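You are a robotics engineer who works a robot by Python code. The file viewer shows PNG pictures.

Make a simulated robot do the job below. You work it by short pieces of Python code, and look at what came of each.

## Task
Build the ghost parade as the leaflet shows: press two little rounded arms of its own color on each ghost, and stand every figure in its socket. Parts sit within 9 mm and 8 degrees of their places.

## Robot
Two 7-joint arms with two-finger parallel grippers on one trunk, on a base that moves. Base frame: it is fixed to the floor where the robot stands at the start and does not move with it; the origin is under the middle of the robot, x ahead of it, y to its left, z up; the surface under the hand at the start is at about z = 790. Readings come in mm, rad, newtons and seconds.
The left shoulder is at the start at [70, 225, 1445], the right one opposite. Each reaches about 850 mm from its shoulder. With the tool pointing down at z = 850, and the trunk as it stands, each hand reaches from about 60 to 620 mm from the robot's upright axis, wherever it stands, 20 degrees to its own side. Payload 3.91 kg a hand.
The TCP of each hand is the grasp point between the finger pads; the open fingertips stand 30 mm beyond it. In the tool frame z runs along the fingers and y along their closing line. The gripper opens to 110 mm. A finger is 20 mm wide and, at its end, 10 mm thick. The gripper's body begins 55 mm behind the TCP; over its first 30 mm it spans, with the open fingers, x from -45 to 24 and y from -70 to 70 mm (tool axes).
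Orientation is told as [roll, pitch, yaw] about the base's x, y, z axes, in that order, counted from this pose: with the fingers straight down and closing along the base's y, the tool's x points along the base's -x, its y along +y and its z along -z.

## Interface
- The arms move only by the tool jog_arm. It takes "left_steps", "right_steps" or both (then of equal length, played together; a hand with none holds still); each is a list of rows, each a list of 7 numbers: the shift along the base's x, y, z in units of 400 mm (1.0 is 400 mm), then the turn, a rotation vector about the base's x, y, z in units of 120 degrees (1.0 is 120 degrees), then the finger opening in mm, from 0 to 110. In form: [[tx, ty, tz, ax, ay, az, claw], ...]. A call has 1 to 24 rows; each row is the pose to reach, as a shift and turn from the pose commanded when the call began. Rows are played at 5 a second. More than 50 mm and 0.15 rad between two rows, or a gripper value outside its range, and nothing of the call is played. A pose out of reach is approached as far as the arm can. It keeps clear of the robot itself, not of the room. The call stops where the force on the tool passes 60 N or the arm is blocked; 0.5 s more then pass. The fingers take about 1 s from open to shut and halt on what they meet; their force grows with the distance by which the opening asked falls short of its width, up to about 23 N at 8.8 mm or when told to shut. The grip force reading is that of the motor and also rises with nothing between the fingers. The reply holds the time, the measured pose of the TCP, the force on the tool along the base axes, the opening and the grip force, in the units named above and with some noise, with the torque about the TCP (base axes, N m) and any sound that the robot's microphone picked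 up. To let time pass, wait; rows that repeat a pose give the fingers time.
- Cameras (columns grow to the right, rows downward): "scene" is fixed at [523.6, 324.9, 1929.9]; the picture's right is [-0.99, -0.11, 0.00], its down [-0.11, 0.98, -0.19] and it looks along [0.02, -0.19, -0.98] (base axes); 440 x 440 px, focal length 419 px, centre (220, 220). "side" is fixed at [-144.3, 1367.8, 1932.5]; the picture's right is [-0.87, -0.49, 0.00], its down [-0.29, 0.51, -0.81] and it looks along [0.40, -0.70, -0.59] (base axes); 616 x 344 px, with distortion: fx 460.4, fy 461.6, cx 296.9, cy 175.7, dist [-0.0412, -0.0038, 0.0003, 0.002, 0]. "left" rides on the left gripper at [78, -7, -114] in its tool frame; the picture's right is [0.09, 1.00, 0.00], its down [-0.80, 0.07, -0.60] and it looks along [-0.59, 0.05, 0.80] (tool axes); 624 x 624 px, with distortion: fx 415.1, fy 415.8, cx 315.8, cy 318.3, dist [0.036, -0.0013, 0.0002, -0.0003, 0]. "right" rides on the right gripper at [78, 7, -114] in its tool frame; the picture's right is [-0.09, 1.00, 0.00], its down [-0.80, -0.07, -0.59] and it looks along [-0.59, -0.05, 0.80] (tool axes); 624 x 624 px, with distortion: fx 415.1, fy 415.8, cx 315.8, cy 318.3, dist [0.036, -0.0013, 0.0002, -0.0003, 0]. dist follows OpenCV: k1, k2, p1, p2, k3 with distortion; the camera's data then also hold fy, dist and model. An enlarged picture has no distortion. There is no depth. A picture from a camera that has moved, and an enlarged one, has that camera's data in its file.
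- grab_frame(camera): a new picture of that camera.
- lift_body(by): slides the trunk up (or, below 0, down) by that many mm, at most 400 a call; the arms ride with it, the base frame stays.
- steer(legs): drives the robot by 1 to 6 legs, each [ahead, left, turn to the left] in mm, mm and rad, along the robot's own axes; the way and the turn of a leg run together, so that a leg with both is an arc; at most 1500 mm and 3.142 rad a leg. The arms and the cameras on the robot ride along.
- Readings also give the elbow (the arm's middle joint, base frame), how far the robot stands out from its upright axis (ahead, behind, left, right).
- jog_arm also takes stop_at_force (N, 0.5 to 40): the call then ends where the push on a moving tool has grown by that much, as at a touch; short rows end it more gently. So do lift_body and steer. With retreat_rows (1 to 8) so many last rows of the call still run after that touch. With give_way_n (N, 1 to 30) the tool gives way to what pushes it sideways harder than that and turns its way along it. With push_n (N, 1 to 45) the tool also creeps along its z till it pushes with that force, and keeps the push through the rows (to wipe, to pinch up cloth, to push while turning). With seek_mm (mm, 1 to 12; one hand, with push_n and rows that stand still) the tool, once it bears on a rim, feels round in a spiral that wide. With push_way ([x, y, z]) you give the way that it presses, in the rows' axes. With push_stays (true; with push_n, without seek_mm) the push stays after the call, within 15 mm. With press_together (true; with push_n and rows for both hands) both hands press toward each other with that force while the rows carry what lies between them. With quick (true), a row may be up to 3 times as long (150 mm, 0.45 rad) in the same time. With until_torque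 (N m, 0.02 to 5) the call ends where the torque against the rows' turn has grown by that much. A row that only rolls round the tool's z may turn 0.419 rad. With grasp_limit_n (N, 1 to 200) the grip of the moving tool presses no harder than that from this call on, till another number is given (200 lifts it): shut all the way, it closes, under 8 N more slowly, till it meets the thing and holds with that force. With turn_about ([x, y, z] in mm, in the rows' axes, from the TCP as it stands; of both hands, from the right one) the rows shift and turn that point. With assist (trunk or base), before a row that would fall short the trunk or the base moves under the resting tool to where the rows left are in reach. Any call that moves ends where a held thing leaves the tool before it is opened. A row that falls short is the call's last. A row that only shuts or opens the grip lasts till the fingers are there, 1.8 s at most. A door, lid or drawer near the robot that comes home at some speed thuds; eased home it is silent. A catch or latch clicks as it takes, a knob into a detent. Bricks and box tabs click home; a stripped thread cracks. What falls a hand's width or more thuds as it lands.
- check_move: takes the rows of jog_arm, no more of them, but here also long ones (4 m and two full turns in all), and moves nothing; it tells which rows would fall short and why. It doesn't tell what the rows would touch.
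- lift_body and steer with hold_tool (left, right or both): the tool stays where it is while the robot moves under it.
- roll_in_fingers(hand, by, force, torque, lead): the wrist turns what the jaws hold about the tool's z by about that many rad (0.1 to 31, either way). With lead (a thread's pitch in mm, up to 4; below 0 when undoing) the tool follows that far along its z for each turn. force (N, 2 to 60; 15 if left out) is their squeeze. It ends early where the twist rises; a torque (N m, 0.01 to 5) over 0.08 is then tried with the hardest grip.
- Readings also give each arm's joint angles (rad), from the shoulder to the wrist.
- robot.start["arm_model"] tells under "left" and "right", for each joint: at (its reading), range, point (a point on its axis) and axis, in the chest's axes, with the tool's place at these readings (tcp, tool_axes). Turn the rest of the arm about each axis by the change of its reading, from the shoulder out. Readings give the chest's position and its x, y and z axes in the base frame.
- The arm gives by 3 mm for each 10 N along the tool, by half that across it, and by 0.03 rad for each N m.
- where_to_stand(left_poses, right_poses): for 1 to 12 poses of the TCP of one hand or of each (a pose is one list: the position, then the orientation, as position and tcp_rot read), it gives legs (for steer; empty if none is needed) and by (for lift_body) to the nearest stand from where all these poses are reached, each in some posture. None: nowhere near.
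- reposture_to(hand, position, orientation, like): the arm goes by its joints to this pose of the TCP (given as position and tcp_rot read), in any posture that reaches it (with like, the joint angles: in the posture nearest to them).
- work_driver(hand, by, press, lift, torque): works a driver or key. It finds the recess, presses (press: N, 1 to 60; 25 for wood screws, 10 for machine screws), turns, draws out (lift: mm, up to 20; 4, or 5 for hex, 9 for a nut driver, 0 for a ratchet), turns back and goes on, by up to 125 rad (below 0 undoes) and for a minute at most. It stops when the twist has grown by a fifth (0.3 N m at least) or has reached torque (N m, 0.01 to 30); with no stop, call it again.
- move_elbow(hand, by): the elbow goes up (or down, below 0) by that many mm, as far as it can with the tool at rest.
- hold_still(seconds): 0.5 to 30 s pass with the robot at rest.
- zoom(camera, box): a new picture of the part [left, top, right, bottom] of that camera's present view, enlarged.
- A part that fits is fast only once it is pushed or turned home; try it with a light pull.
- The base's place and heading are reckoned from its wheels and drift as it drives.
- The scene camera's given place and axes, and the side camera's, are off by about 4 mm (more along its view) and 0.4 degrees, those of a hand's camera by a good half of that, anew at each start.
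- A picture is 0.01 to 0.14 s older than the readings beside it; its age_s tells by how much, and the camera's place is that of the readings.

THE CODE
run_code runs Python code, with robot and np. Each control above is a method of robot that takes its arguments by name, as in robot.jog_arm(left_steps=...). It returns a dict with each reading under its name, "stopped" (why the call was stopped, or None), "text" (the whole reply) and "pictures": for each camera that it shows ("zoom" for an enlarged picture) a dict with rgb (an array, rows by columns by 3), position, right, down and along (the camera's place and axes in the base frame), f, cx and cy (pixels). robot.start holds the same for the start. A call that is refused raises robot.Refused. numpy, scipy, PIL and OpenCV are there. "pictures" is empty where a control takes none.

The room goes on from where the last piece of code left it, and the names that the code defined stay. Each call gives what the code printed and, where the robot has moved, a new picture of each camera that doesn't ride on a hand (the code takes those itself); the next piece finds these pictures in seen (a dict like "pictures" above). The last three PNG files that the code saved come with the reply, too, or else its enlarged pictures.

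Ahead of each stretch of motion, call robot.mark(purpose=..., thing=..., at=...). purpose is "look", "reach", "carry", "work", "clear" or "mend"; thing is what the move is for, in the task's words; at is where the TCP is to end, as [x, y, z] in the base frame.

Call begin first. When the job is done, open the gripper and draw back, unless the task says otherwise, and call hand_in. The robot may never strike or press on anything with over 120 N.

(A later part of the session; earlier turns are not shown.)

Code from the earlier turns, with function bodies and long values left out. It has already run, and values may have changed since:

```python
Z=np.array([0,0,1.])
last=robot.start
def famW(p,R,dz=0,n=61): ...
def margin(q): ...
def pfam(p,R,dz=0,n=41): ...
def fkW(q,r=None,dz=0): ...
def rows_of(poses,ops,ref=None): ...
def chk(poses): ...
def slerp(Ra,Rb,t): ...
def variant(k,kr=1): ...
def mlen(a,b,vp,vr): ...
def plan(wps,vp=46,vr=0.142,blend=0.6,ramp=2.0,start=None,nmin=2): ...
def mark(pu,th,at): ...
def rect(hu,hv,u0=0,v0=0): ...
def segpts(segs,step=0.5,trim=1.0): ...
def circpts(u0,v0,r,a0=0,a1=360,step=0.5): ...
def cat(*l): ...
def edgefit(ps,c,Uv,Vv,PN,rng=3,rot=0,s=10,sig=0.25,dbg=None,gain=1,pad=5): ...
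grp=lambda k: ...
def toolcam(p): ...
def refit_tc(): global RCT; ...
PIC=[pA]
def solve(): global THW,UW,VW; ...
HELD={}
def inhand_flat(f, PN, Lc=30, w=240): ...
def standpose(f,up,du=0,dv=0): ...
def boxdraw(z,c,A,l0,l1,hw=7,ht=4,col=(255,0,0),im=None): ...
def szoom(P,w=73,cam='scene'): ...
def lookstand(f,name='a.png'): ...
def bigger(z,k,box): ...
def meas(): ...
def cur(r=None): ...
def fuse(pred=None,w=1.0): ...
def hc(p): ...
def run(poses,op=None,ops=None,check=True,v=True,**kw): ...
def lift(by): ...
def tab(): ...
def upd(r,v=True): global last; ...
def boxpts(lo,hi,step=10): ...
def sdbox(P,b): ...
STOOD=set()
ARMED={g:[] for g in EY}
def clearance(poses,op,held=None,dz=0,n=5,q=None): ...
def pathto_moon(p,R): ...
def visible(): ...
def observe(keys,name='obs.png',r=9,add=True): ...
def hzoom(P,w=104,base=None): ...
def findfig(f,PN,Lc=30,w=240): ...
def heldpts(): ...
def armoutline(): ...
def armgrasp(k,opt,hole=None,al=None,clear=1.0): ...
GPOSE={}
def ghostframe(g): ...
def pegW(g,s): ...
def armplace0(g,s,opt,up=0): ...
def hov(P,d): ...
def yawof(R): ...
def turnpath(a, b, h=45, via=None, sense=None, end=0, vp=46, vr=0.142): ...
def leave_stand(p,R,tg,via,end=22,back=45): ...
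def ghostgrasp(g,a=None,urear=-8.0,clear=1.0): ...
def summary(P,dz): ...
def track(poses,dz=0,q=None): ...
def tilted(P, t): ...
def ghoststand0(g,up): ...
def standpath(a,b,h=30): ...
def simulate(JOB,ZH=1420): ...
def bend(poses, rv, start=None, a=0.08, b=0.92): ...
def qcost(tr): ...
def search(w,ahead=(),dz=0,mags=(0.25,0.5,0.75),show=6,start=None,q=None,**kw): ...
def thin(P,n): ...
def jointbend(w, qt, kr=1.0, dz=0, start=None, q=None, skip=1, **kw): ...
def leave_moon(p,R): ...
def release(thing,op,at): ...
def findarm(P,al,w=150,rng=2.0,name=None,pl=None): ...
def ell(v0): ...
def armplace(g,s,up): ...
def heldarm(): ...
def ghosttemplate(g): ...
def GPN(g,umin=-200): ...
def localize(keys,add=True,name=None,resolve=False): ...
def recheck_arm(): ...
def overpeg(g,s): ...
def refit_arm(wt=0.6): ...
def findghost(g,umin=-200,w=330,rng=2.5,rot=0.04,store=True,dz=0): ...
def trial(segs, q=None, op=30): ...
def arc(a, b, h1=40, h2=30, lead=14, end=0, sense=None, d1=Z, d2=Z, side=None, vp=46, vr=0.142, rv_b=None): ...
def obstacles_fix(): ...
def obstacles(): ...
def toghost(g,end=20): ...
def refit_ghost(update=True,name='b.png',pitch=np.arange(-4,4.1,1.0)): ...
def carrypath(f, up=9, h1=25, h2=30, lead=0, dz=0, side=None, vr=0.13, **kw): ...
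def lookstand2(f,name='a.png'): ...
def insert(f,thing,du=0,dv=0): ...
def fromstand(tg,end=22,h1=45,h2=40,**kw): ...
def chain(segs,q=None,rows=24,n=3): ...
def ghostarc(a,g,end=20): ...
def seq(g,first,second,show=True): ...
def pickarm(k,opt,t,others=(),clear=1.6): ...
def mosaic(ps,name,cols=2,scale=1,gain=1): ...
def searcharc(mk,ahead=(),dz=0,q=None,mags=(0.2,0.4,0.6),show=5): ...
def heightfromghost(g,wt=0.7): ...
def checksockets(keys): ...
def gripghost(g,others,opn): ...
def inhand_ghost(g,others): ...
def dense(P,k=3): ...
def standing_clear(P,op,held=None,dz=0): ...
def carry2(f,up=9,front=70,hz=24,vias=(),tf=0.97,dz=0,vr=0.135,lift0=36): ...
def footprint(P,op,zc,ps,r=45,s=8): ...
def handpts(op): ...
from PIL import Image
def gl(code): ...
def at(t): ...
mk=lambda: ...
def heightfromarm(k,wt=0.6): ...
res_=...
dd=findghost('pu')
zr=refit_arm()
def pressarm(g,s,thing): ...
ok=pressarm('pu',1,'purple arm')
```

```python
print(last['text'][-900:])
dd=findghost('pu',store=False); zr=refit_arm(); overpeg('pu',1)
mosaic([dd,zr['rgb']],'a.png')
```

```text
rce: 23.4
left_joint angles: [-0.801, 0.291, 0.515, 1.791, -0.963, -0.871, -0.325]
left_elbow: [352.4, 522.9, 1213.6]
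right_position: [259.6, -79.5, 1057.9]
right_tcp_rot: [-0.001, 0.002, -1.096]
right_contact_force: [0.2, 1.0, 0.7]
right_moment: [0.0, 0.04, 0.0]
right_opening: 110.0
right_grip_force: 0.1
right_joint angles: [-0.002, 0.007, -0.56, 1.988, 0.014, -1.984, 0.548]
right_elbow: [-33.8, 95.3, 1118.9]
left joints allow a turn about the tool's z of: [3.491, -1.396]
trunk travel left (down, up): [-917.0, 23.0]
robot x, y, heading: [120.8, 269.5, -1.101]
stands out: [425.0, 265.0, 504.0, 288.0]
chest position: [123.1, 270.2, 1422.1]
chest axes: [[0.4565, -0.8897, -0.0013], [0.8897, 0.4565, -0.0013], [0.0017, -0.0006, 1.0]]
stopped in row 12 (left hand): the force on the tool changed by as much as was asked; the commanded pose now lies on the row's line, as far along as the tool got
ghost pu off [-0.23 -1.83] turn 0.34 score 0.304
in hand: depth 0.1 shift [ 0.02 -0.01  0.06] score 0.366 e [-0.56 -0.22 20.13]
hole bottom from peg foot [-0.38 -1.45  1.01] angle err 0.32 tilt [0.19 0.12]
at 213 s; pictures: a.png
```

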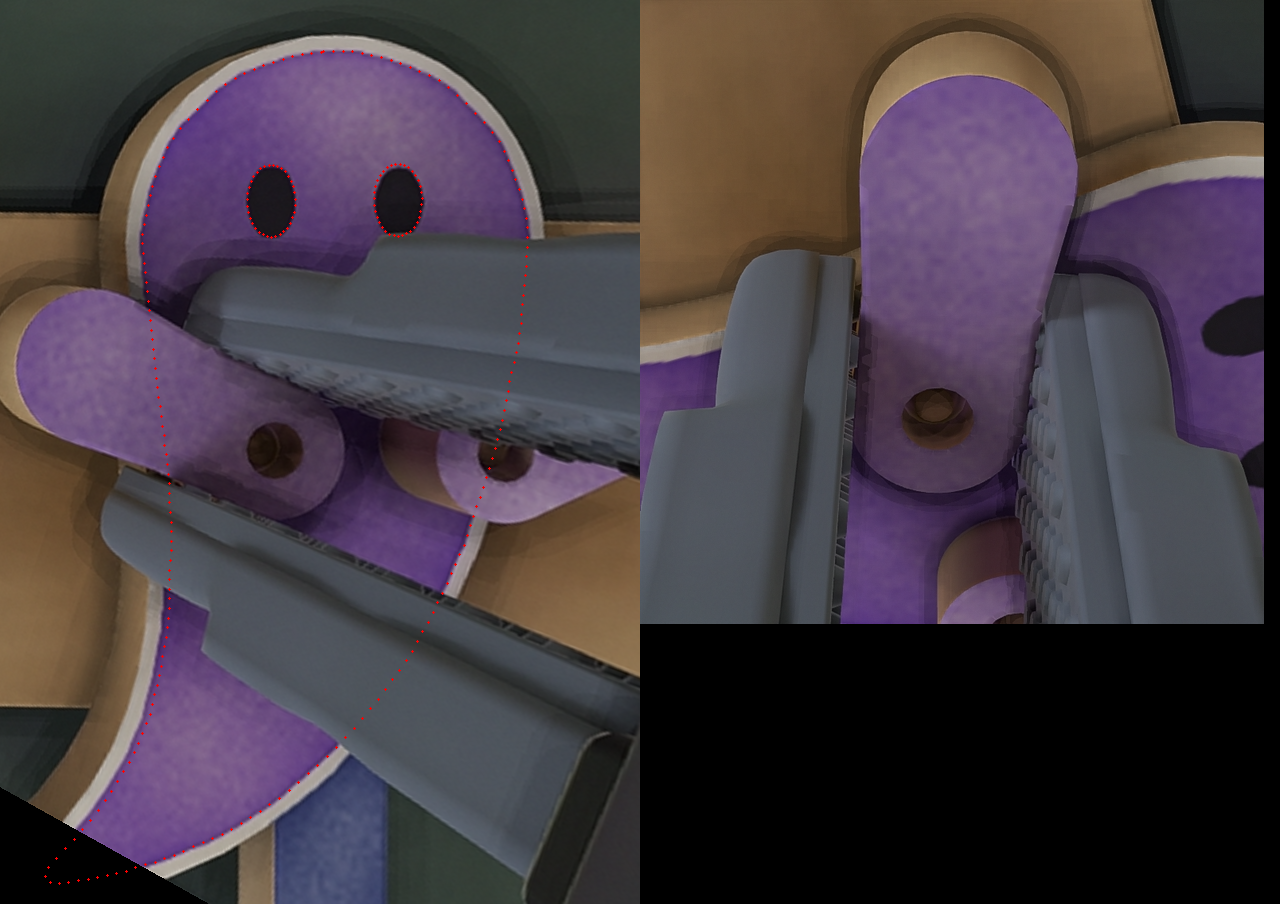

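```python
p,R=cur(); mark('work','purple arm',p-Z)
r=run([(p-z*Z,R) for z in (1.5,3,4.5,6,7.5,9,10.5)],stop_at_force=13); overpeg('pu',1); print('snap' in r['text'])
```

```text
t 214.0 stop stopped in row 5 (left hand): the force on the tool changed by as much as was asked; the commanded pose now lies on the row's line, as far along as the tool got p [555.1 319.9 852.2] rpy [  -0.1    0.  -118.1] F [2.3, 0.2, 3.0] M [0.01, -0.06, -0.02] open 15.2 grip 22.4
   q [-0.81  0.29  0.51  1.79 -0.96 -0.87 -0.33] elbow [352.2, 527.5, 1211.5] chest [122.8, 269.6, 1420.8]
   >> left joints allow a turn about the tool's z of: [3.491, -1.396]
   >> stopped in row 5 (left hand): the force on the tool changed by as much as was asked; the commanded pose now lies on the row's line, as far along as the tool got
   meas-target [0.4  0.08 9.57] [-0.01 -0.14 -0.04] 7 rows
hole bottom from peg foot [ 0.09 -1.38  0.08] angle err 0.29 tilt [0.05 0.13]
False
at 214 s; pictures: scene, side
```

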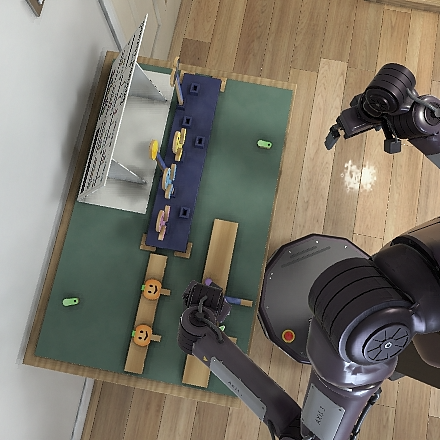

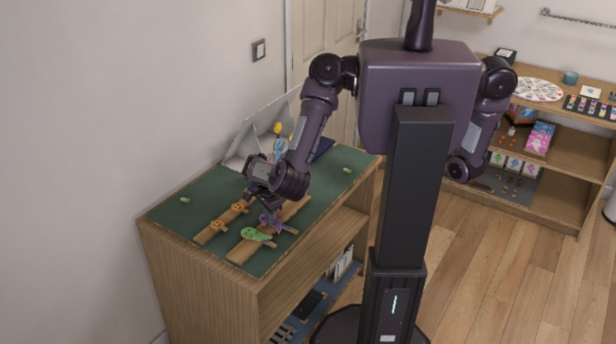

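```python
heightfromghost('pu',wt=0); dd=findghost('pu',store=False,rot=0.06); zr=refit_arm(); overpeg('pu',1)
pt,Rt=cur(); z1=hzoom(pt+Rt@HELD['e'],60)
z2=szoom(pt-20*Z,50,'side')
mosaic([dd,zr['rgb'],z1['rgb'],z2['rgb']],'a.png')
```

```text
height from outline -0.67 [0.33 0.35 0.34 0.31 0.28]
ghost pu off [-0.02 -1.49] turn -0.45 score 0.34
in hand: depth 0.04 shift [-0.01  0.01 -0.02] score 0.372 e [-0.55 -0.24 20.1 ]
hole bottom from peg foot [ 0.08 -1.36  0.1 ] angle err 0.27 tilt [0.05 0.13]
at 214 s; pictures: a.png
```

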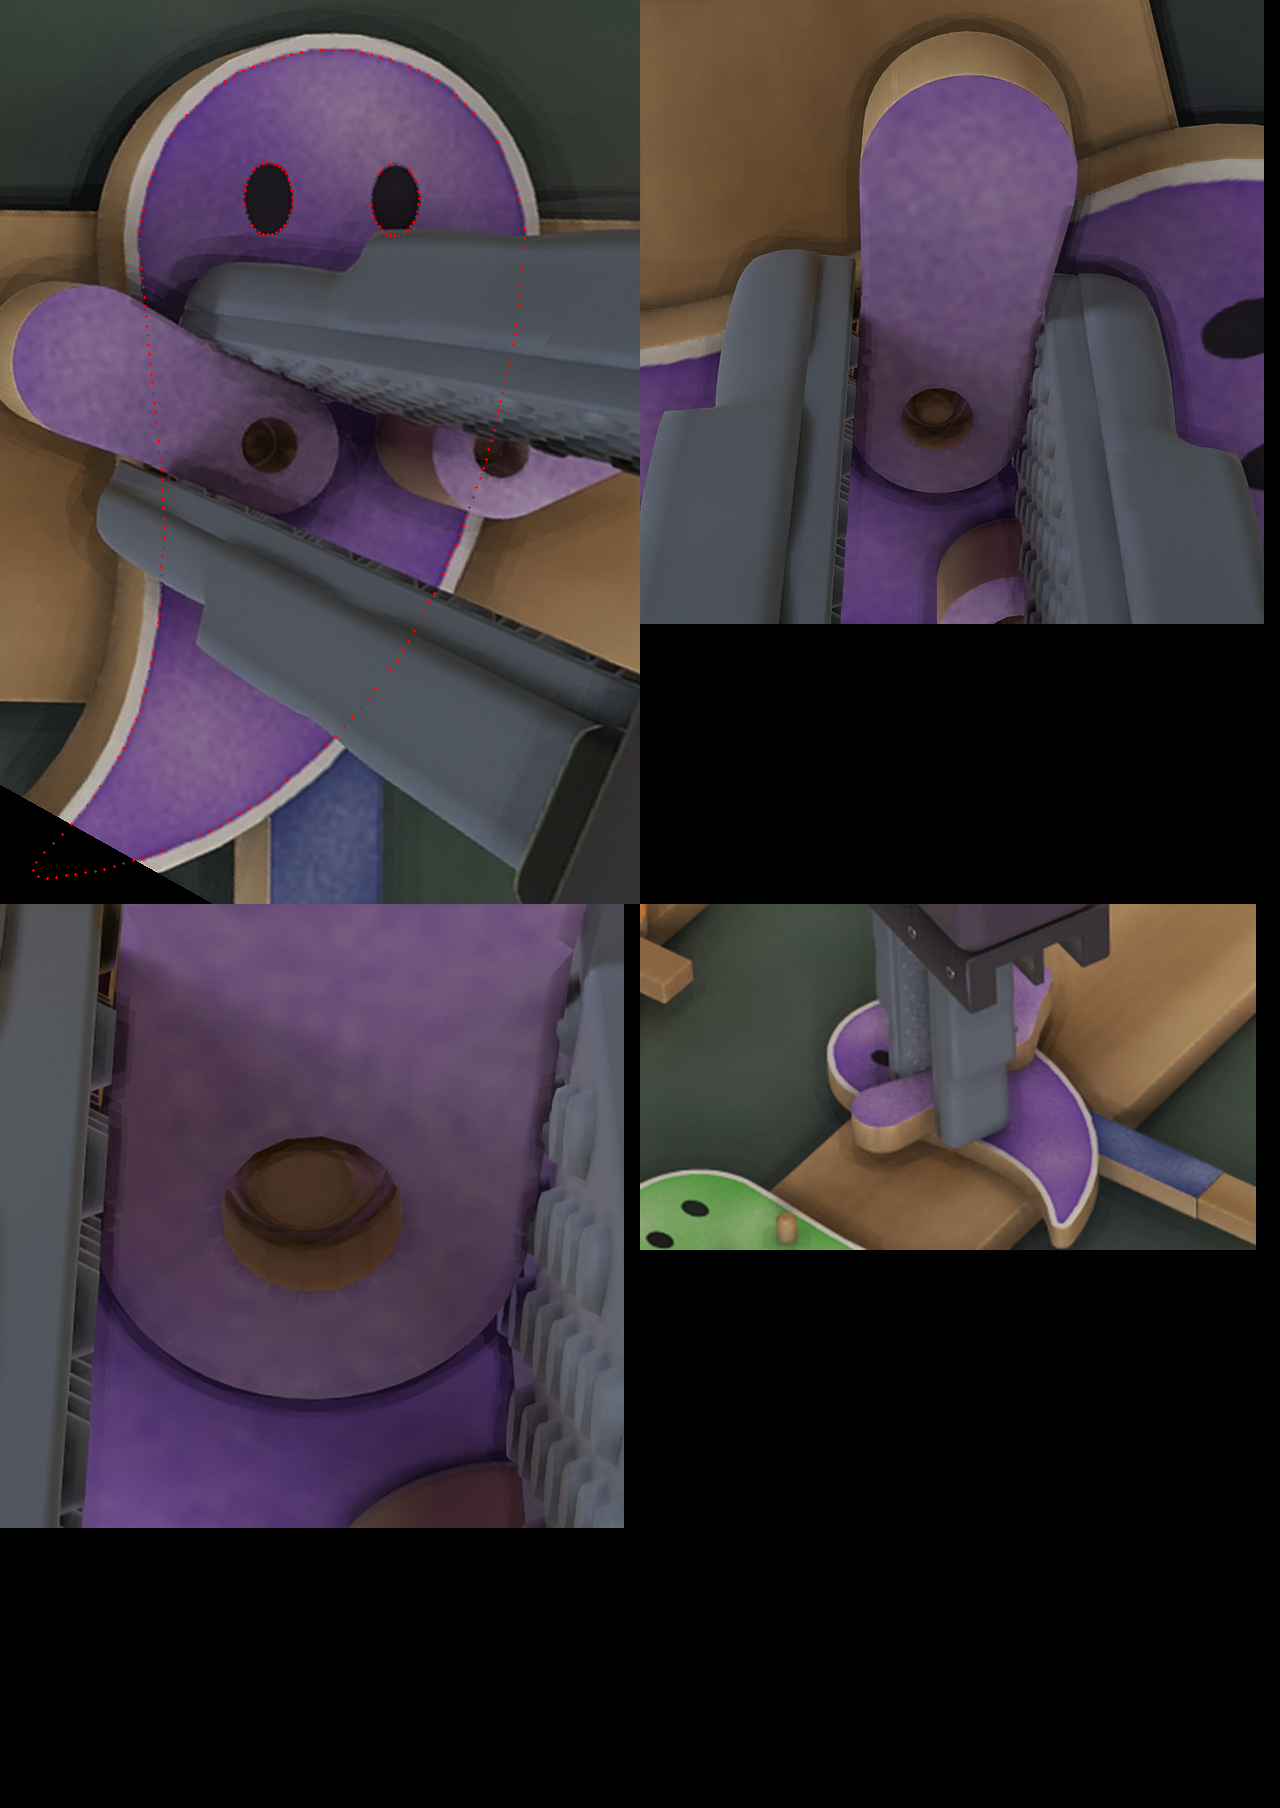

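```python
p,R=cur(); mark('mend','purple arm',p+2.5*Z)
r=run([(p+0.3*Z,R)],op=21,check=False)
G_=(p+2.8*Z,R); r=run([G_,G_,G_],ops=[21,21,0],check=False)
fuse(); HELD['e']=HELD['e']+np.array([0,0,2.3]); refit_arm(); refit_arm(); findghost('pu'); overpeg('pu',1)
p,R=cur(); mark('work','purple arm',p)
r=run([(p-z*Z,R) for z in (1.2,2.5,4,5.5,7,8.5,10)],stop_at_force=10); overpeg('pu',1); print('snap' in r['text'])
```

```text
t 214.8 stop None p [553.8 320.1 852.3] rpy [  -0.1    0.  -118.1] F [-0.9, -0.1, 0.6] M [0.0, -0.03, 0.04] open 21.5 grip 0.1
   q [-0.81  0.29  0.51  1.79 -0.96 -0.87 -0.33] elbow [351.3, 525.2, 1212.5] chest [123.2, 269.5, 1420.8]
   >> left joints allow a turn about the tool's z of: [3.491, -1.396]
   meas-target [-1.45 -0.01 -0.03] [ 0.    0.03 -0.02] 1 rows
t 215.9 stop None p [554.7 319.4 855.2] rpy [  -0.2   -0.1 -118.1] F [-0.7, 0.0, 0.1] M [0.04, -0.01, 0.0] open 15.3 grip 23.1
   q [-0.8   0.29  0.52  1.8  -0.98 -0.87 -0.31] elbow [349.3, 524.7, 1212.2] chest [123.2, 269.6, 1420.8]
   >> left joints allow a turn about the tool's z of: [3.491, -1.396]
   meas-target [-0.11 -0.02  0.08] [0.05 0.11 0.01] 3 rows
in hand: depth 0.64 shift [-0.83 -0.05  0.12] score 0.352 e [-1.15 -0.22 22.02]
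in hand: depth 0.25 shift [-0.   -0.01 -0.02] score 0.353 e [-1.07 -0.22 21.87]
ghost pu off [-0.21 -2.21] turn -0.97 score 0.341
hole bottom from peg foot [-0.38 -0.07  1.22] angle err 1.34 tilt [0.16 0.08]
t 217.3 stop stopped in row 5 (left hand): the force on the tool changed by as much as was asked; the commanded pose now lies on the row's line, as far along as the tool got p [555.  320.2 854.4] rpy [  -0.2   -0.1 -118.1] F [0.0, 0.5, -0.2] M [-0.02, -0.02, 0.0] open 15.2 grip 22.5
   q [-0.8   0.29  0.52  1.8  -0.97 -0.87 -0.31] elbow [349.3, 524.7, 1212.2] chest [122.9, 270.1, 1421.7]
   >> left joints allow a turn about the tool's z of: [3.491, -1.571]
   >> heard: snap
   >> stopped in row 5 (left hand): the force on the tool changed by as much as was asked; the commanded pose now lies on the row's line, as far along as the tool got
   meas-target [ 0.09 -0.18  9.24] [-0.04 -0.01  0.01] 7 rows
hole bottom from peg foot [-0.28 -0.27  0.46] angle err 1.36 tilt [0.15 0.12]
True
at 217 s; pictures: scene, side, 826_zoom.png, 827_zoom.png, 828_zoom.png
```

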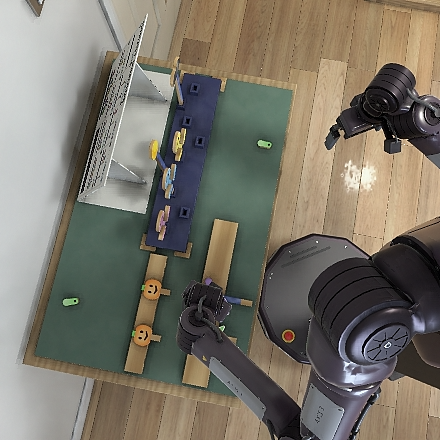

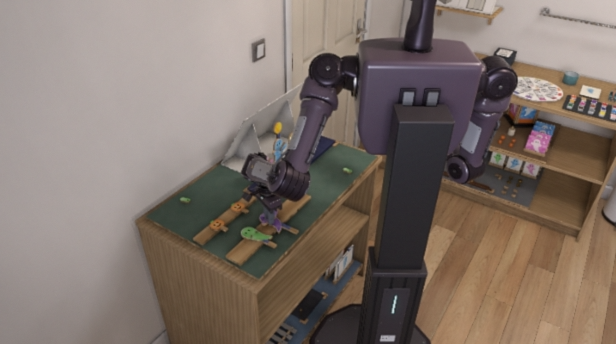

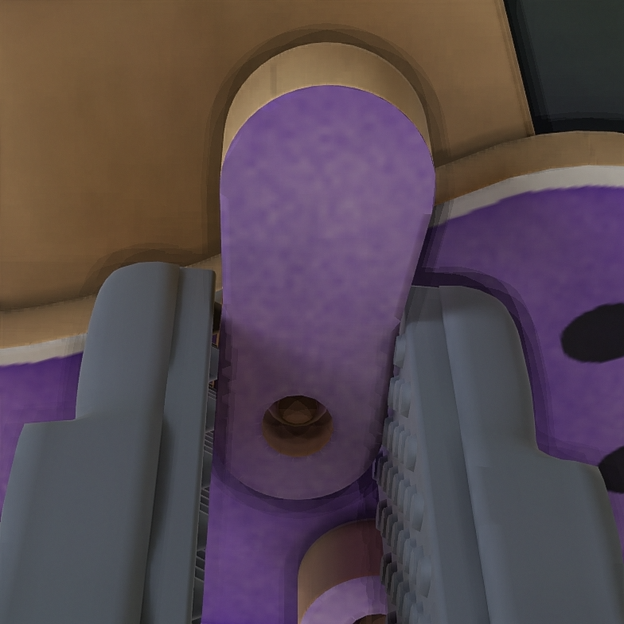

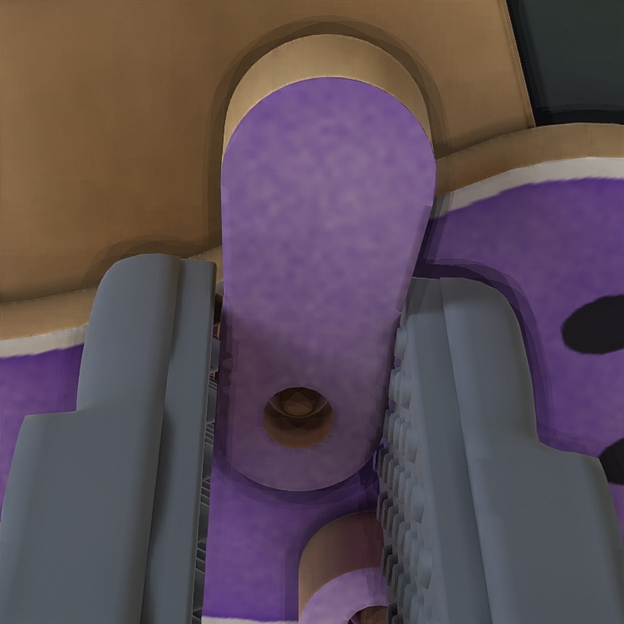

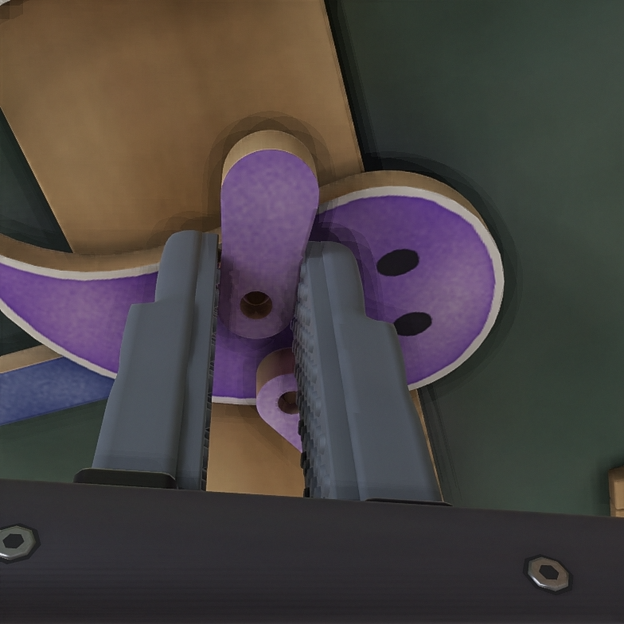

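```python
ARMED['pu'].append(1); findghost('pu'); HELD.clear()
P_=toghost('pu'); m_=standing_clear(P_,60); clearance(P_,60); chk(P_); assert m_>20
release('purple arm',26,cur()[0]+14*Z)
mark('reach','purple ghost',ghostgrasp('pu')[0]); P_=toghost('pu'); r=run(P_,ops=[26]+[60]*(len(P_)-1)); fuse()
print(visible()); Image.fromarray(PIC[0]['rgb']).save('h.png')
```

```text
ghost pu off [ 0.15 -0.51] turn 0.59 score 0.315
standing: [('pk_arms', (65.1, 16.0)), ('pk', (76.2, 16.0)), ('pk_stem', (92.9, 16.0)), ('bl_arms', (145.4, 16.0)), ('bl', (160.4, 16.0))]
clear: [('fing', 'pu_arm-1', 6.3, 16), ('fing', 'pu_arm1', 6.3, 16), ('fing', 'pu', 12.6, 16), ('fing', 'pu_top', 13.5, 16), ('fing', 'pu_stem', 16.3, 0)] | my ik err 0.0 q [-0.65  0.83  0.23  1.57 -1.2  -0.46  2.17] rows 17
every row is in reach
released 26.2 [-0.2, -0.9, -0.5] 218.2
t 222.1 stop None p [592.5 301.2 862.8] rpy [ 0.1 11.9 -5.2] F [0.1, 0.1, -0.2] M [0.01, -0.01, -0.01] open 60.3 grip 0.1
   q [-0.65  0.74  0.32  1.57 -1.26 -0.54  2.12] elbow [482.6, 508.5, 1237.0] chest [123.4, 270.0, 1421.7]
   >> left joints allow a turn about the tool's z of: [5.585, -1.047]
   meas-target [ 0.23 -0.19 -0.88] [ 0.06 -0.04 -0.25] 17 rows
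[('ye2', [299.0, 340.0]), ('egrL', [568.0, 276.0]), ('egrR', [531.0, 273.0]), ('epuL', [340.0, 246.0]), ('epuR', [302.0, 243.0]), ('epkL', [176.0, 217.0]), ('epkR', [135.0, 213.0])]
at 222 s; pictures: scene, side, h.png
```

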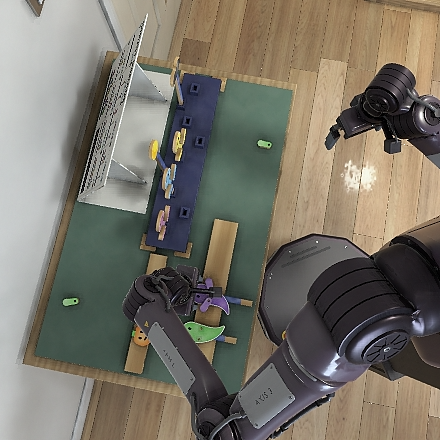

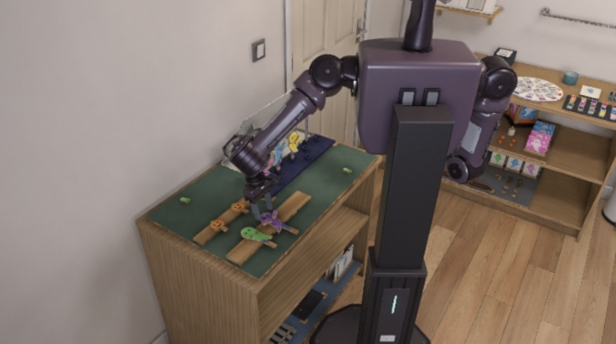

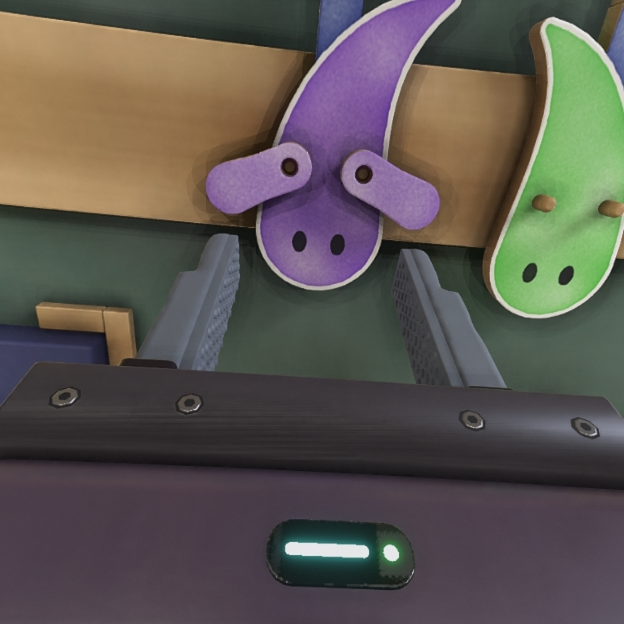

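```python
ok=gripghost('pu',['egrL','egrR'],60); print(ok)
if ok:
    inhand_ghost('pu',['egrL','egrR'])
    for vias in ([],[[470,120,880]]):
        P_=carry2('pu',front=75,vias=vias); print(len(P_), P_[-1][0]); clearance(P_,50,heldpts(),n=7); standing_clear(P_,50,heldpts()); chk(P_[:24])
```

```text
egrL off [-0.26 -0.87  0.  ] area 42.8
egrR off [-0.26 -0.78  0.  ] area 42.4
localize [0.1  0.53 0.42] [ 0.02 -0.   -0.  ] rms 0.14
height from outline -0.32 [0.37 0.39 0.4  0.37 0.33]
ghost pu off [-0.55  0.38] turn -0.67 score 0.399
rail edge -2.2 from [ 5.02 -0.32 18.8 ]
clear: [('fing', 'rail1', 1.7, 3), ('fing', 'pu_arm-1', 1.8, 3), ('fing', 'pu_arm1', 1.8, 3), ('fing', 'pu', 4.0, 2), ('fing', 'pu_top', 9.0, 1), ('fing', 'table', 10.6, 3)] | my ik err 0.0 q [-0.62  0.79  0.19  1.51 -1.17 -0.48  2.1 ] rows 4
t 223.4 stop None p [587.5 300.7 844.3] rpy [ 0.1 12.1 -5.8] F [-0.2, -0.1, -0.3] M [-0.01, -0.02, -0.03] open 60.3 grip 0.1
   q [-0.62  0.72  0.27  1.52 -1.22 -0.55  2.06] elbow [479.9, 501.3, 1231.2] chest [124.3, 269.1, 1420.8]
   >> left joints allow a turn about the tool's z of: [5.585, -1.222]
   meas-target [-1.07 -1.01  0.25] [ 0.17  0.1  -0.16] 4 rows
t 224.4 stop None p [588.  300.9 844.6] rpy [ 0.2 12.1 -5.8] F [0.0, 0.4, 0.5] M [-0.01, -0.04, 0.02] open 50.5 grip 23.4
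   q [-0.62  0.72  0.27  1.52 -1.22 -0.55  2.06] elbow [479.9, 501.3, 1231.2] chest [124.3, 269.2, 1420.8]
   >> left joints allow a turn about the tool's z of: [5.585, -1.222]
   meas-target [-0.15 -0.46  0.44] [ 0.21  0.01 -0.12] 1 rows
True
egrL off [-1.18 -0.2   0.  ] area 42.5
egrR off [-1.13 -0.08  0.  ] area 42.4
localize [ 0.93 -0.14  0.38] [ 0.01 -0.01 -0.02] rms 0.2
height from outline -0.36 [0.34 0.38 0.38 0.35 0.3 ]
ghost pu off [ 0.37 -0.87] turn -0.85 score 0.38
tab end in tool [139.     1.5   56.61] h [-0.98 -0.01 -0.21]
18 [ 634.68 -160.19  996.5 ]
clear: [('held', 'rail1', 4.1, 0), ('fing', 'rail1', 5.9, 0), ('held', 's_pu', 9.0, 17), ('fing', 'table', 14.9, 0), ('held', 'table', 16.1, 0), ('fing', 'bat', 16.8, 17), ('held', 'bat', 18.0, 17)] | my ik err 0.0 q [ 0.99  0.27 -1.71  0.9  -0.54 -1.62  2.71] rows 18
standing: [('bat', (16.8, 17.0)), ('bat_stem', (19.8, 17.0)), ('ye_arms', (21.1, 17.0)), ('ye', (26.5, 16.7)), ('bl_arms', (37.4, 8.3))]
every row is in reach
19 [ 634.68 -160.19  996.5 ]
clear: [('held', 'rail1', 4.1, 0), ('fing', 'rail1', 5.9, 0), ('held', 's_pu', 9.0, 18), ('fing', 'table', 14.9, 0), ('held', 'table', 16.1, 0), ('fing', 'bat', 16.8, 18), ('held', 'bat', 18.0, 18)] | my ik err 22.9 q [ 0.99  0.27 -1.71  0.9  -0.54 -1.62  2.71] rows 19
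standing: [('bat', (16.8, 18.0)), ('bat_stem', (19.8, 18.0)), ('ye_arms', (21.1, 18.0)), ('ye', (26.5, 17.7)), ('ye_stem', (49.5, 18.0))]
left hand would fall short: row 10, 11, 12 (row 10: joint 5, 7 at its end (1 is at the shoulder); short by 40.0 mm and 0.122 rad; another posture of the arm reaches the last pose; with assist the robot looks for a place from which the rows are in reach)
at 224 s; pictures: scene, side, b.png
```

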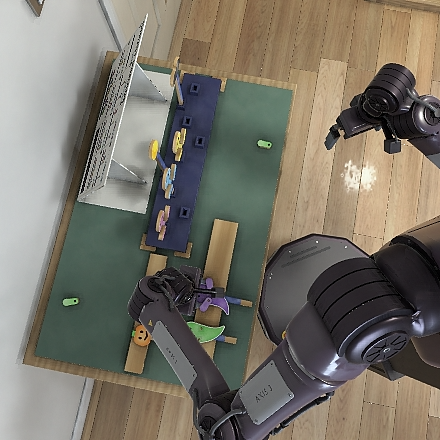

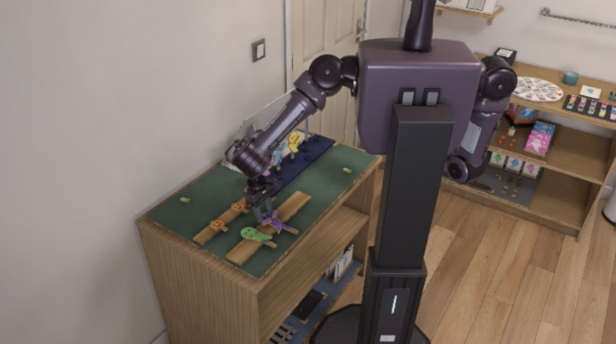

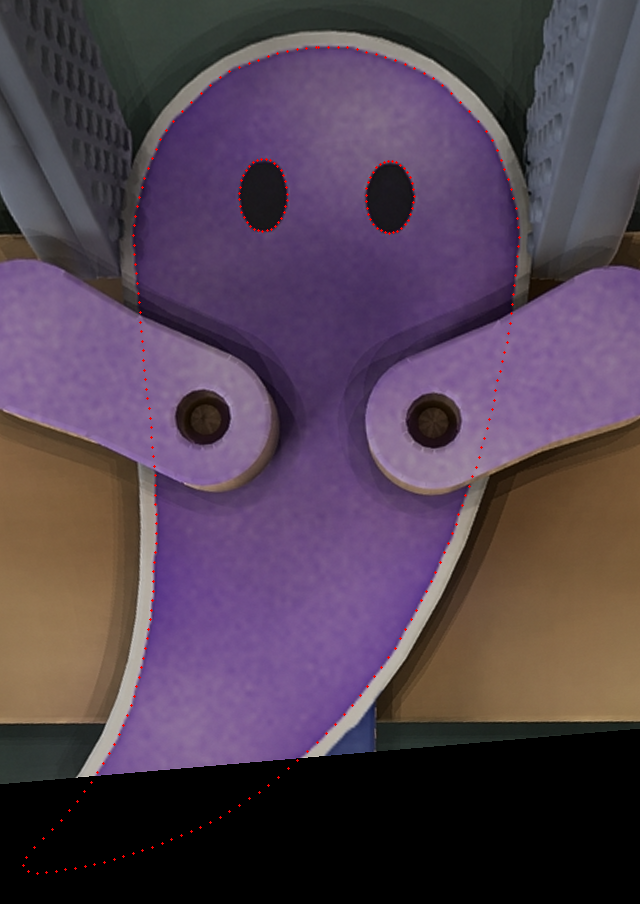

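```python
P_=carry2('pu',front=75); chk(P_+[standpose('pu',-10),standpose('pu',-27)])
standing_clear([standpose('pu',-20)]*2,64)
mark('carry','purple ghost',P_[-1][0]); r=run(P_); fuse()
refit_ghost(); lookstand2('pu')
```

```text
every row is in reach
standing: [('bat', (16.8, 1.0)), ('bat_stem', (17.9, 1.0)), ('ye_arms', (22.0, 1.0)), ('ye', (26.4, 1.0)), ('ye_stem', (47.2, 0.0))]
t 229.1 stop None p [ 633.  -160.5  996.8] rpy [ -5.2 -77.9  -0.7] F [-0.2, 0.9, -0.7] M [0.01, -0.02, 0.02] open 50.4 grip 22.8
   q [ 0.98  0.31 -1.72  0.97 -0.43 -1.65  2.62] elbow [527.7, 130.0, 1259.0] chest [123.7, 266.6, 1421.8]
   >> left joints allow a turn about the tool's z of: [6.283, -2.094]
   meas-target [-1.83 -0.23  0.66] [-0.38  0.11 -0.22] 18 rows
pitch scores [0.35 0.37 0.4  0.42 0.43 0.43 0.41 0.38 0.35] best 0.25 shift [-0.26 -0.01 -0.04]
tab (u,v,z) [-2.   -1.52  9.63] lean [0.08 0.39]
at 229 s; pictures: scene, side, b.png, a.png
```

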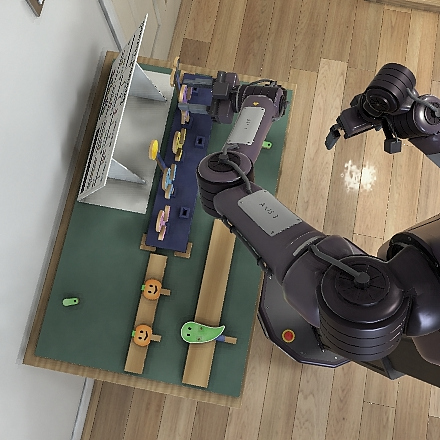

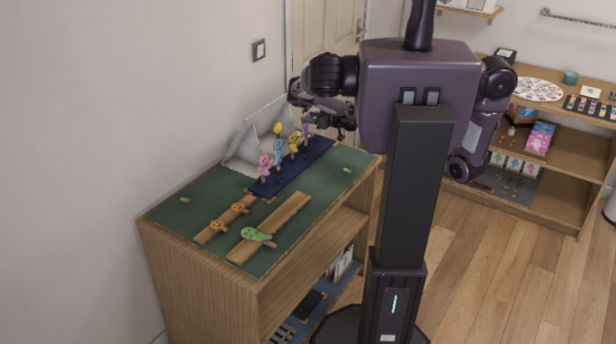

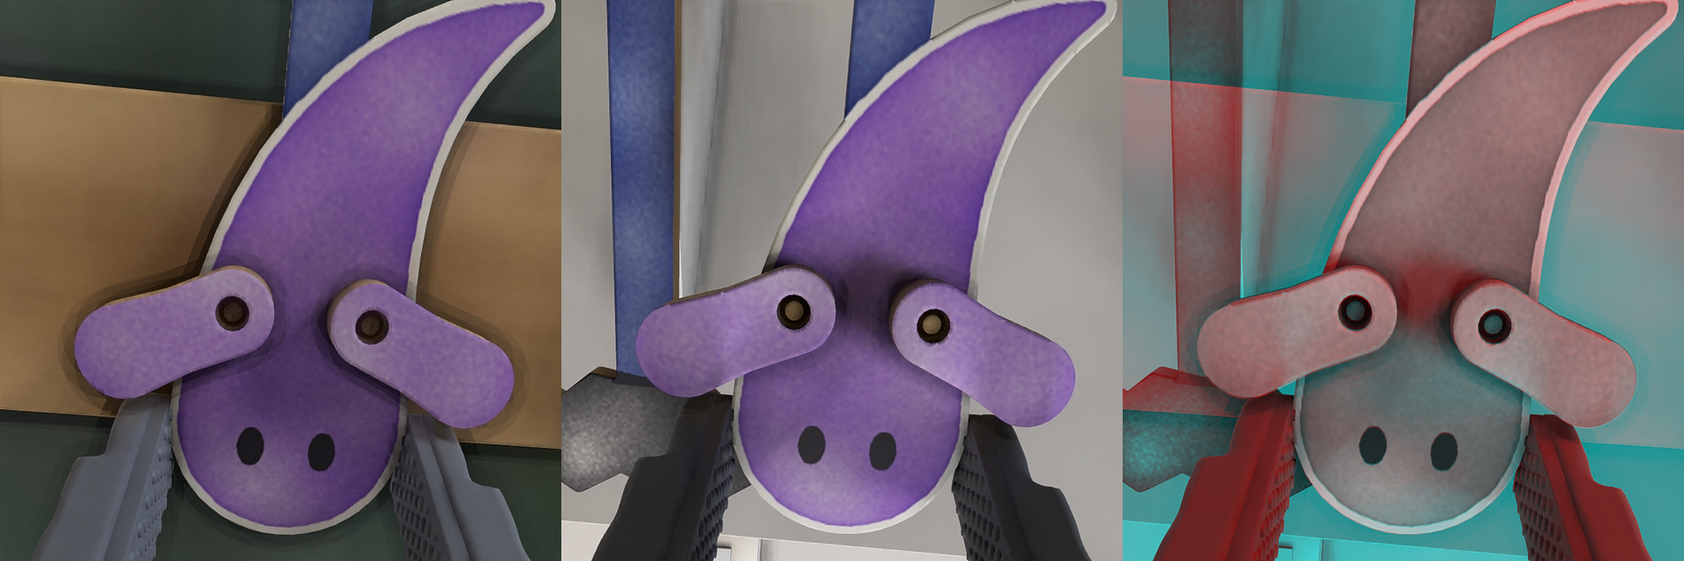

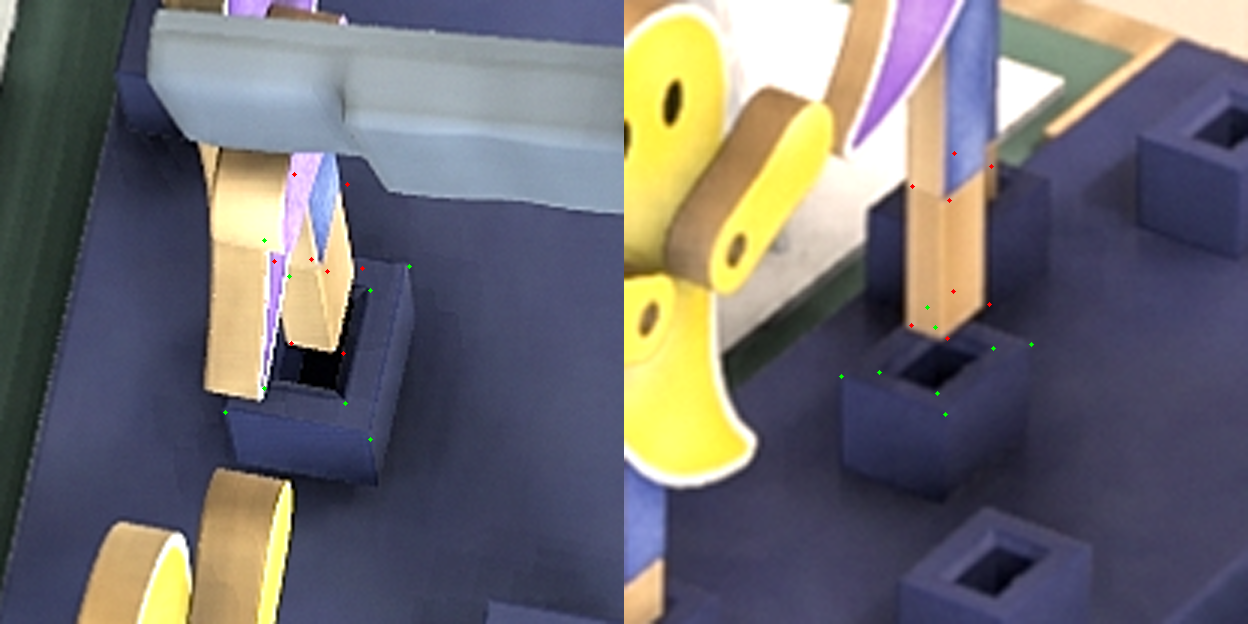

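```python
o=insert('pu','purple ghost',du=-1.1,dv=-0.2); print(o)
```

```text
tab (u,v,z) [-2.   -1.52  9.63] lean [0.08 0.39]
t 231.8 stop stopped in row 11 (left hand): the force on the tool changed by as much as was asked; the commanded pose now lies on the row's line, as far along as the tool got p [ 635.1 -160.7  968.2] rpy [ -3.7 -78.   -1.7] F [1.2, -1.8, 0.8] M [-0.17, 0.03, -0.04] open 50.4 grip 23.4
   q [ 0.95  0.23 -1.77  0.81 -0.37 -1.58  2.62] elbow [504.9, 121.4, 1247.7] chest [123.6, 266.4, 1421.8]
   >> left joints allow a turn about the tool's z of: [6.283, -1.745]
   >> stopped in row 11 (left hand): the force on the tool changed by as much as was asked; the commanded pose now lies on the row's line, as far along as the tool got
   meas-target [1.56 0.02 7.82] [-0.04 -0.16  0.17] 12 rows
tab (u,v,z) [  0.87  -0.   -19.6 ] lean [-0.16  0.02]
[  0.87  -0.   -19.6 ]
at 232 s; pictures: scene, side
```

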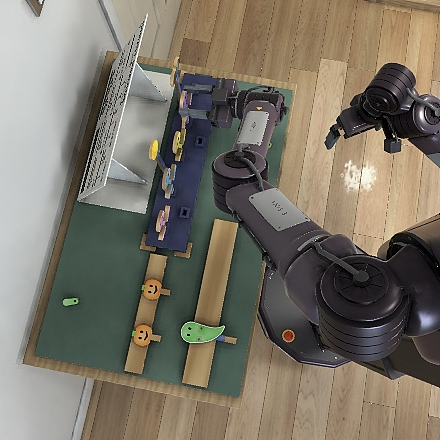

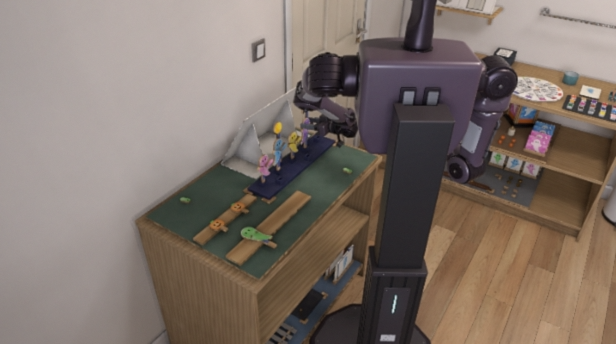

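```python
STOOD.add('pu'); HELD_pu=dict(HELD); HELD.clear()
a_=armgrasp('gr2','A',clear=2.6); c_=armgrasp('gr1','A',clear=2.6)
PA=fromstand(a_,h1=30,h2=30); standing_clear(PA[1:],40); qa=clearance(PA+[a_],30); chk(PA+[a_])
for dip in (50,70,100,130):
    print('dip',dip); fam=famW(*c_,dz=-dip,n=41); 
    for q_,E in fam[::2]: print('   ',q_,E.round(),round(margin(q_),2))
```

```text
standing: [('pu_arms', (20.6, 0.0)), ('pu', (25.5, 0.0)), ('pu_stem', (28.9, 0.0)), ('ye_arms', (39.5, 0.0)), ('ye', (48.7, 0.0))]
clear: [('fing', 'table', 2.6, 13), ('fing', 'gr2', 6.5, 13), ('fing', 'pu_arms', 11.2, 0), ('fing', 'pu', 15.7, 0), ('fing', 'pu_stem', 18.0, 0)] | my ik err 0.0 q [ 0.45  0.1  -0.52  0.9  -0.77 -1.14  2.16] rows 14
every row is in reach
dip 50
    [ 0.82  1.05 -2.45  0.39 -0.01  0.83 -3.  ] [ 626.  331. 1251.] 0.0
    [ 0.55  0.96 -2.49  0.07  0.41  0.93 -2.55] [ 601.  345. 1208.] 0.03
    [ 0.42  0.72  1.06  0.37  0.15 -1.18  0.  ] [ 583.  321. 1180.] 0.34
    [ 0.36  0.74  1.    0.38 -0.14 -1.18  0.3 ] [ 581.  335. 1179.] 0.34
    [ 0.41  0.88  0.8   0.14 -0.42 -1.03  0.6 ] [ 604.  344. 1212.] 0.11
    [ 0.68  0.95 -2.06  0.14 -0.42  0.89  2.85] [ 610.  317. 1218.] 0.1
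    [ 0.76  1.03 -2.2   0.32 -0.29  0.84  3.  ] [ 622.  328. 1242.] 0.0
dip 70
    [ 0.65  0.81  1.21  0.16  0.71 -0.98 -0.6 ] [ 612.  307. 1202.] 0.13
    [ 0.54  0.71  1.14  0.38  0.59 -1.15 -0.45] [ 591.  301. 1170.] 0.34
    [ 0.41  0.66  1.08  0.53  0.3  -1.26 -0.15] [ 572.  311. 1148.] 0.49
    [ 0.33  0.66  1.06  0.57  0.   -1.3   0.15] [ 565.  326. 1141.] 0.53
    [ 0.29  0.71  1.02  0.53 -0.3  -1.27  0.45] [ 569.  342. 1147.] 0.49
    [ 0.28  0.82  0.9   0.38 -0.58 -1.15  0.75] [ 586.  356. 1169.] 0.35
    [ 0.49  0.97  0.54  0.04 -0.7  -0.92  0.9 ] [ 619.  346. 1218.] 0.01
    [ 0.71  0.92 -1.9   0.04 -0.7   0.87  2.55] [ 610.  304. 1198.] 0.01
    [ 0.89  1.13 -2.18  0.47 -0.44  0.76  2.85] [ 634.  337. 1252.] 0.15
dip 100
    [ 0.73  0.81  1.31  0.24  0.98 -0.92 -0.9 ] [ 617.  296. 1182.] 0.2
    [ 0.54  0.67  1.11  0.53  0.76 -1.25 -0.6 ] [ 585.  292. 1133.] 0.49
    [ 0.41  0.62  1.07  0.67  0.47 -1.36 -0.3 ] [ 566.  304. 1111.] 0.63
    [ 0.33  0.61  1.07  0.73  0.16 -1.41  0.  ] [ 556.  318. 1101.] 0.6
    [ 0.28  0.63  1.08  0.73 -0.16 -1.41  0.3 ] [ 555.  333. 1101.] 0.6
    [ 0.24  0.69  1.07  0.67 -0.47 -1.37  0.6 ] [ 562.  348. 1111.] 0.63
    [ 0.23  0.8   0.97  0.53 -0.75 -1.25  0.9 ] [ 579.  364. 1132.] 0.5
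    [ 0.34  0.98  0.56  0.25 -0.97 -0.94  1.2 ] [ 610.  366. 1179.] 0.22
    [ 0.84  1.17 -1.73  0.42 -0.87  0.58  2.4 ] [ 636.  344. 1229.] 0.39
    [ 1.04  1.23 -2.16  0.61 -0.61  0.67  2.7 ] [ 641.  352. 1253.] 0.3
dip 130
    [ 1.19  0.98  2.53  0.51  1.03  0.42 -1.95] [ 643.  301. 1218.] 0.04
    [ 0.99  1.    2.37  0.25  1.2   0.19 -1.65] [ 637.  323. 1196.] 0.2
    [ 0.76  0.76  1.26  0.38  1.14 -0.98 -1.05] [ 614.  282. 1148.] 0.33
    [ 0.56  0.66  1.06  0.6   0.93 -1.32 -0.75] [ 586.  287. 1105.] 0.54
    [ 0.42  0.61  1.02  0.75  0.65 -1.45 -0.45] [ 566.  301. 1081.] 0.56
    [ 0.34  0.59  1.05  0.83  0.34 -1.5  -0.15] [ 553.  314. 1069.] 0.51
    [ 0.29  0.59  1.09  0.86  0.   -1.51  0.15] [ 548.  325. 1065.] 0.49
    [ 0.26  0.62  1.12  0.84 -0.33 -1.5   0.45] [ 551.  337. 1069.] 0.51
    [ 0.23  0.69  1.11  0.75 -0.65 -1.45  0.75] [ 562.  352. 1081.] 0.56
    [ 0.22  0.81  1.01  0.6  -0.92 -1.32  1.05] [ 579.  369. 1104.] 0.54
    [ 0.26  0.99  0.65  0.39 -1.13 -1.    1.35] [ 606.  378. 1147.] 0.33
    [ 0.75  1.15 -1.07  0.24 -1.2   0.18  1.95] [ 635.  341. 1196.] 0.21
    [ 0.82  1.26 -1.47  0.51 -1.04  0.41  2.25] [ 638.  364. 1217.] 0.43
    [ 1.14  1.31 -2.08  0.69 -0.79  0.58  2.55] [ 643.  368. 1244.] 0.45
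at 232 s; pictures: scene, side
```

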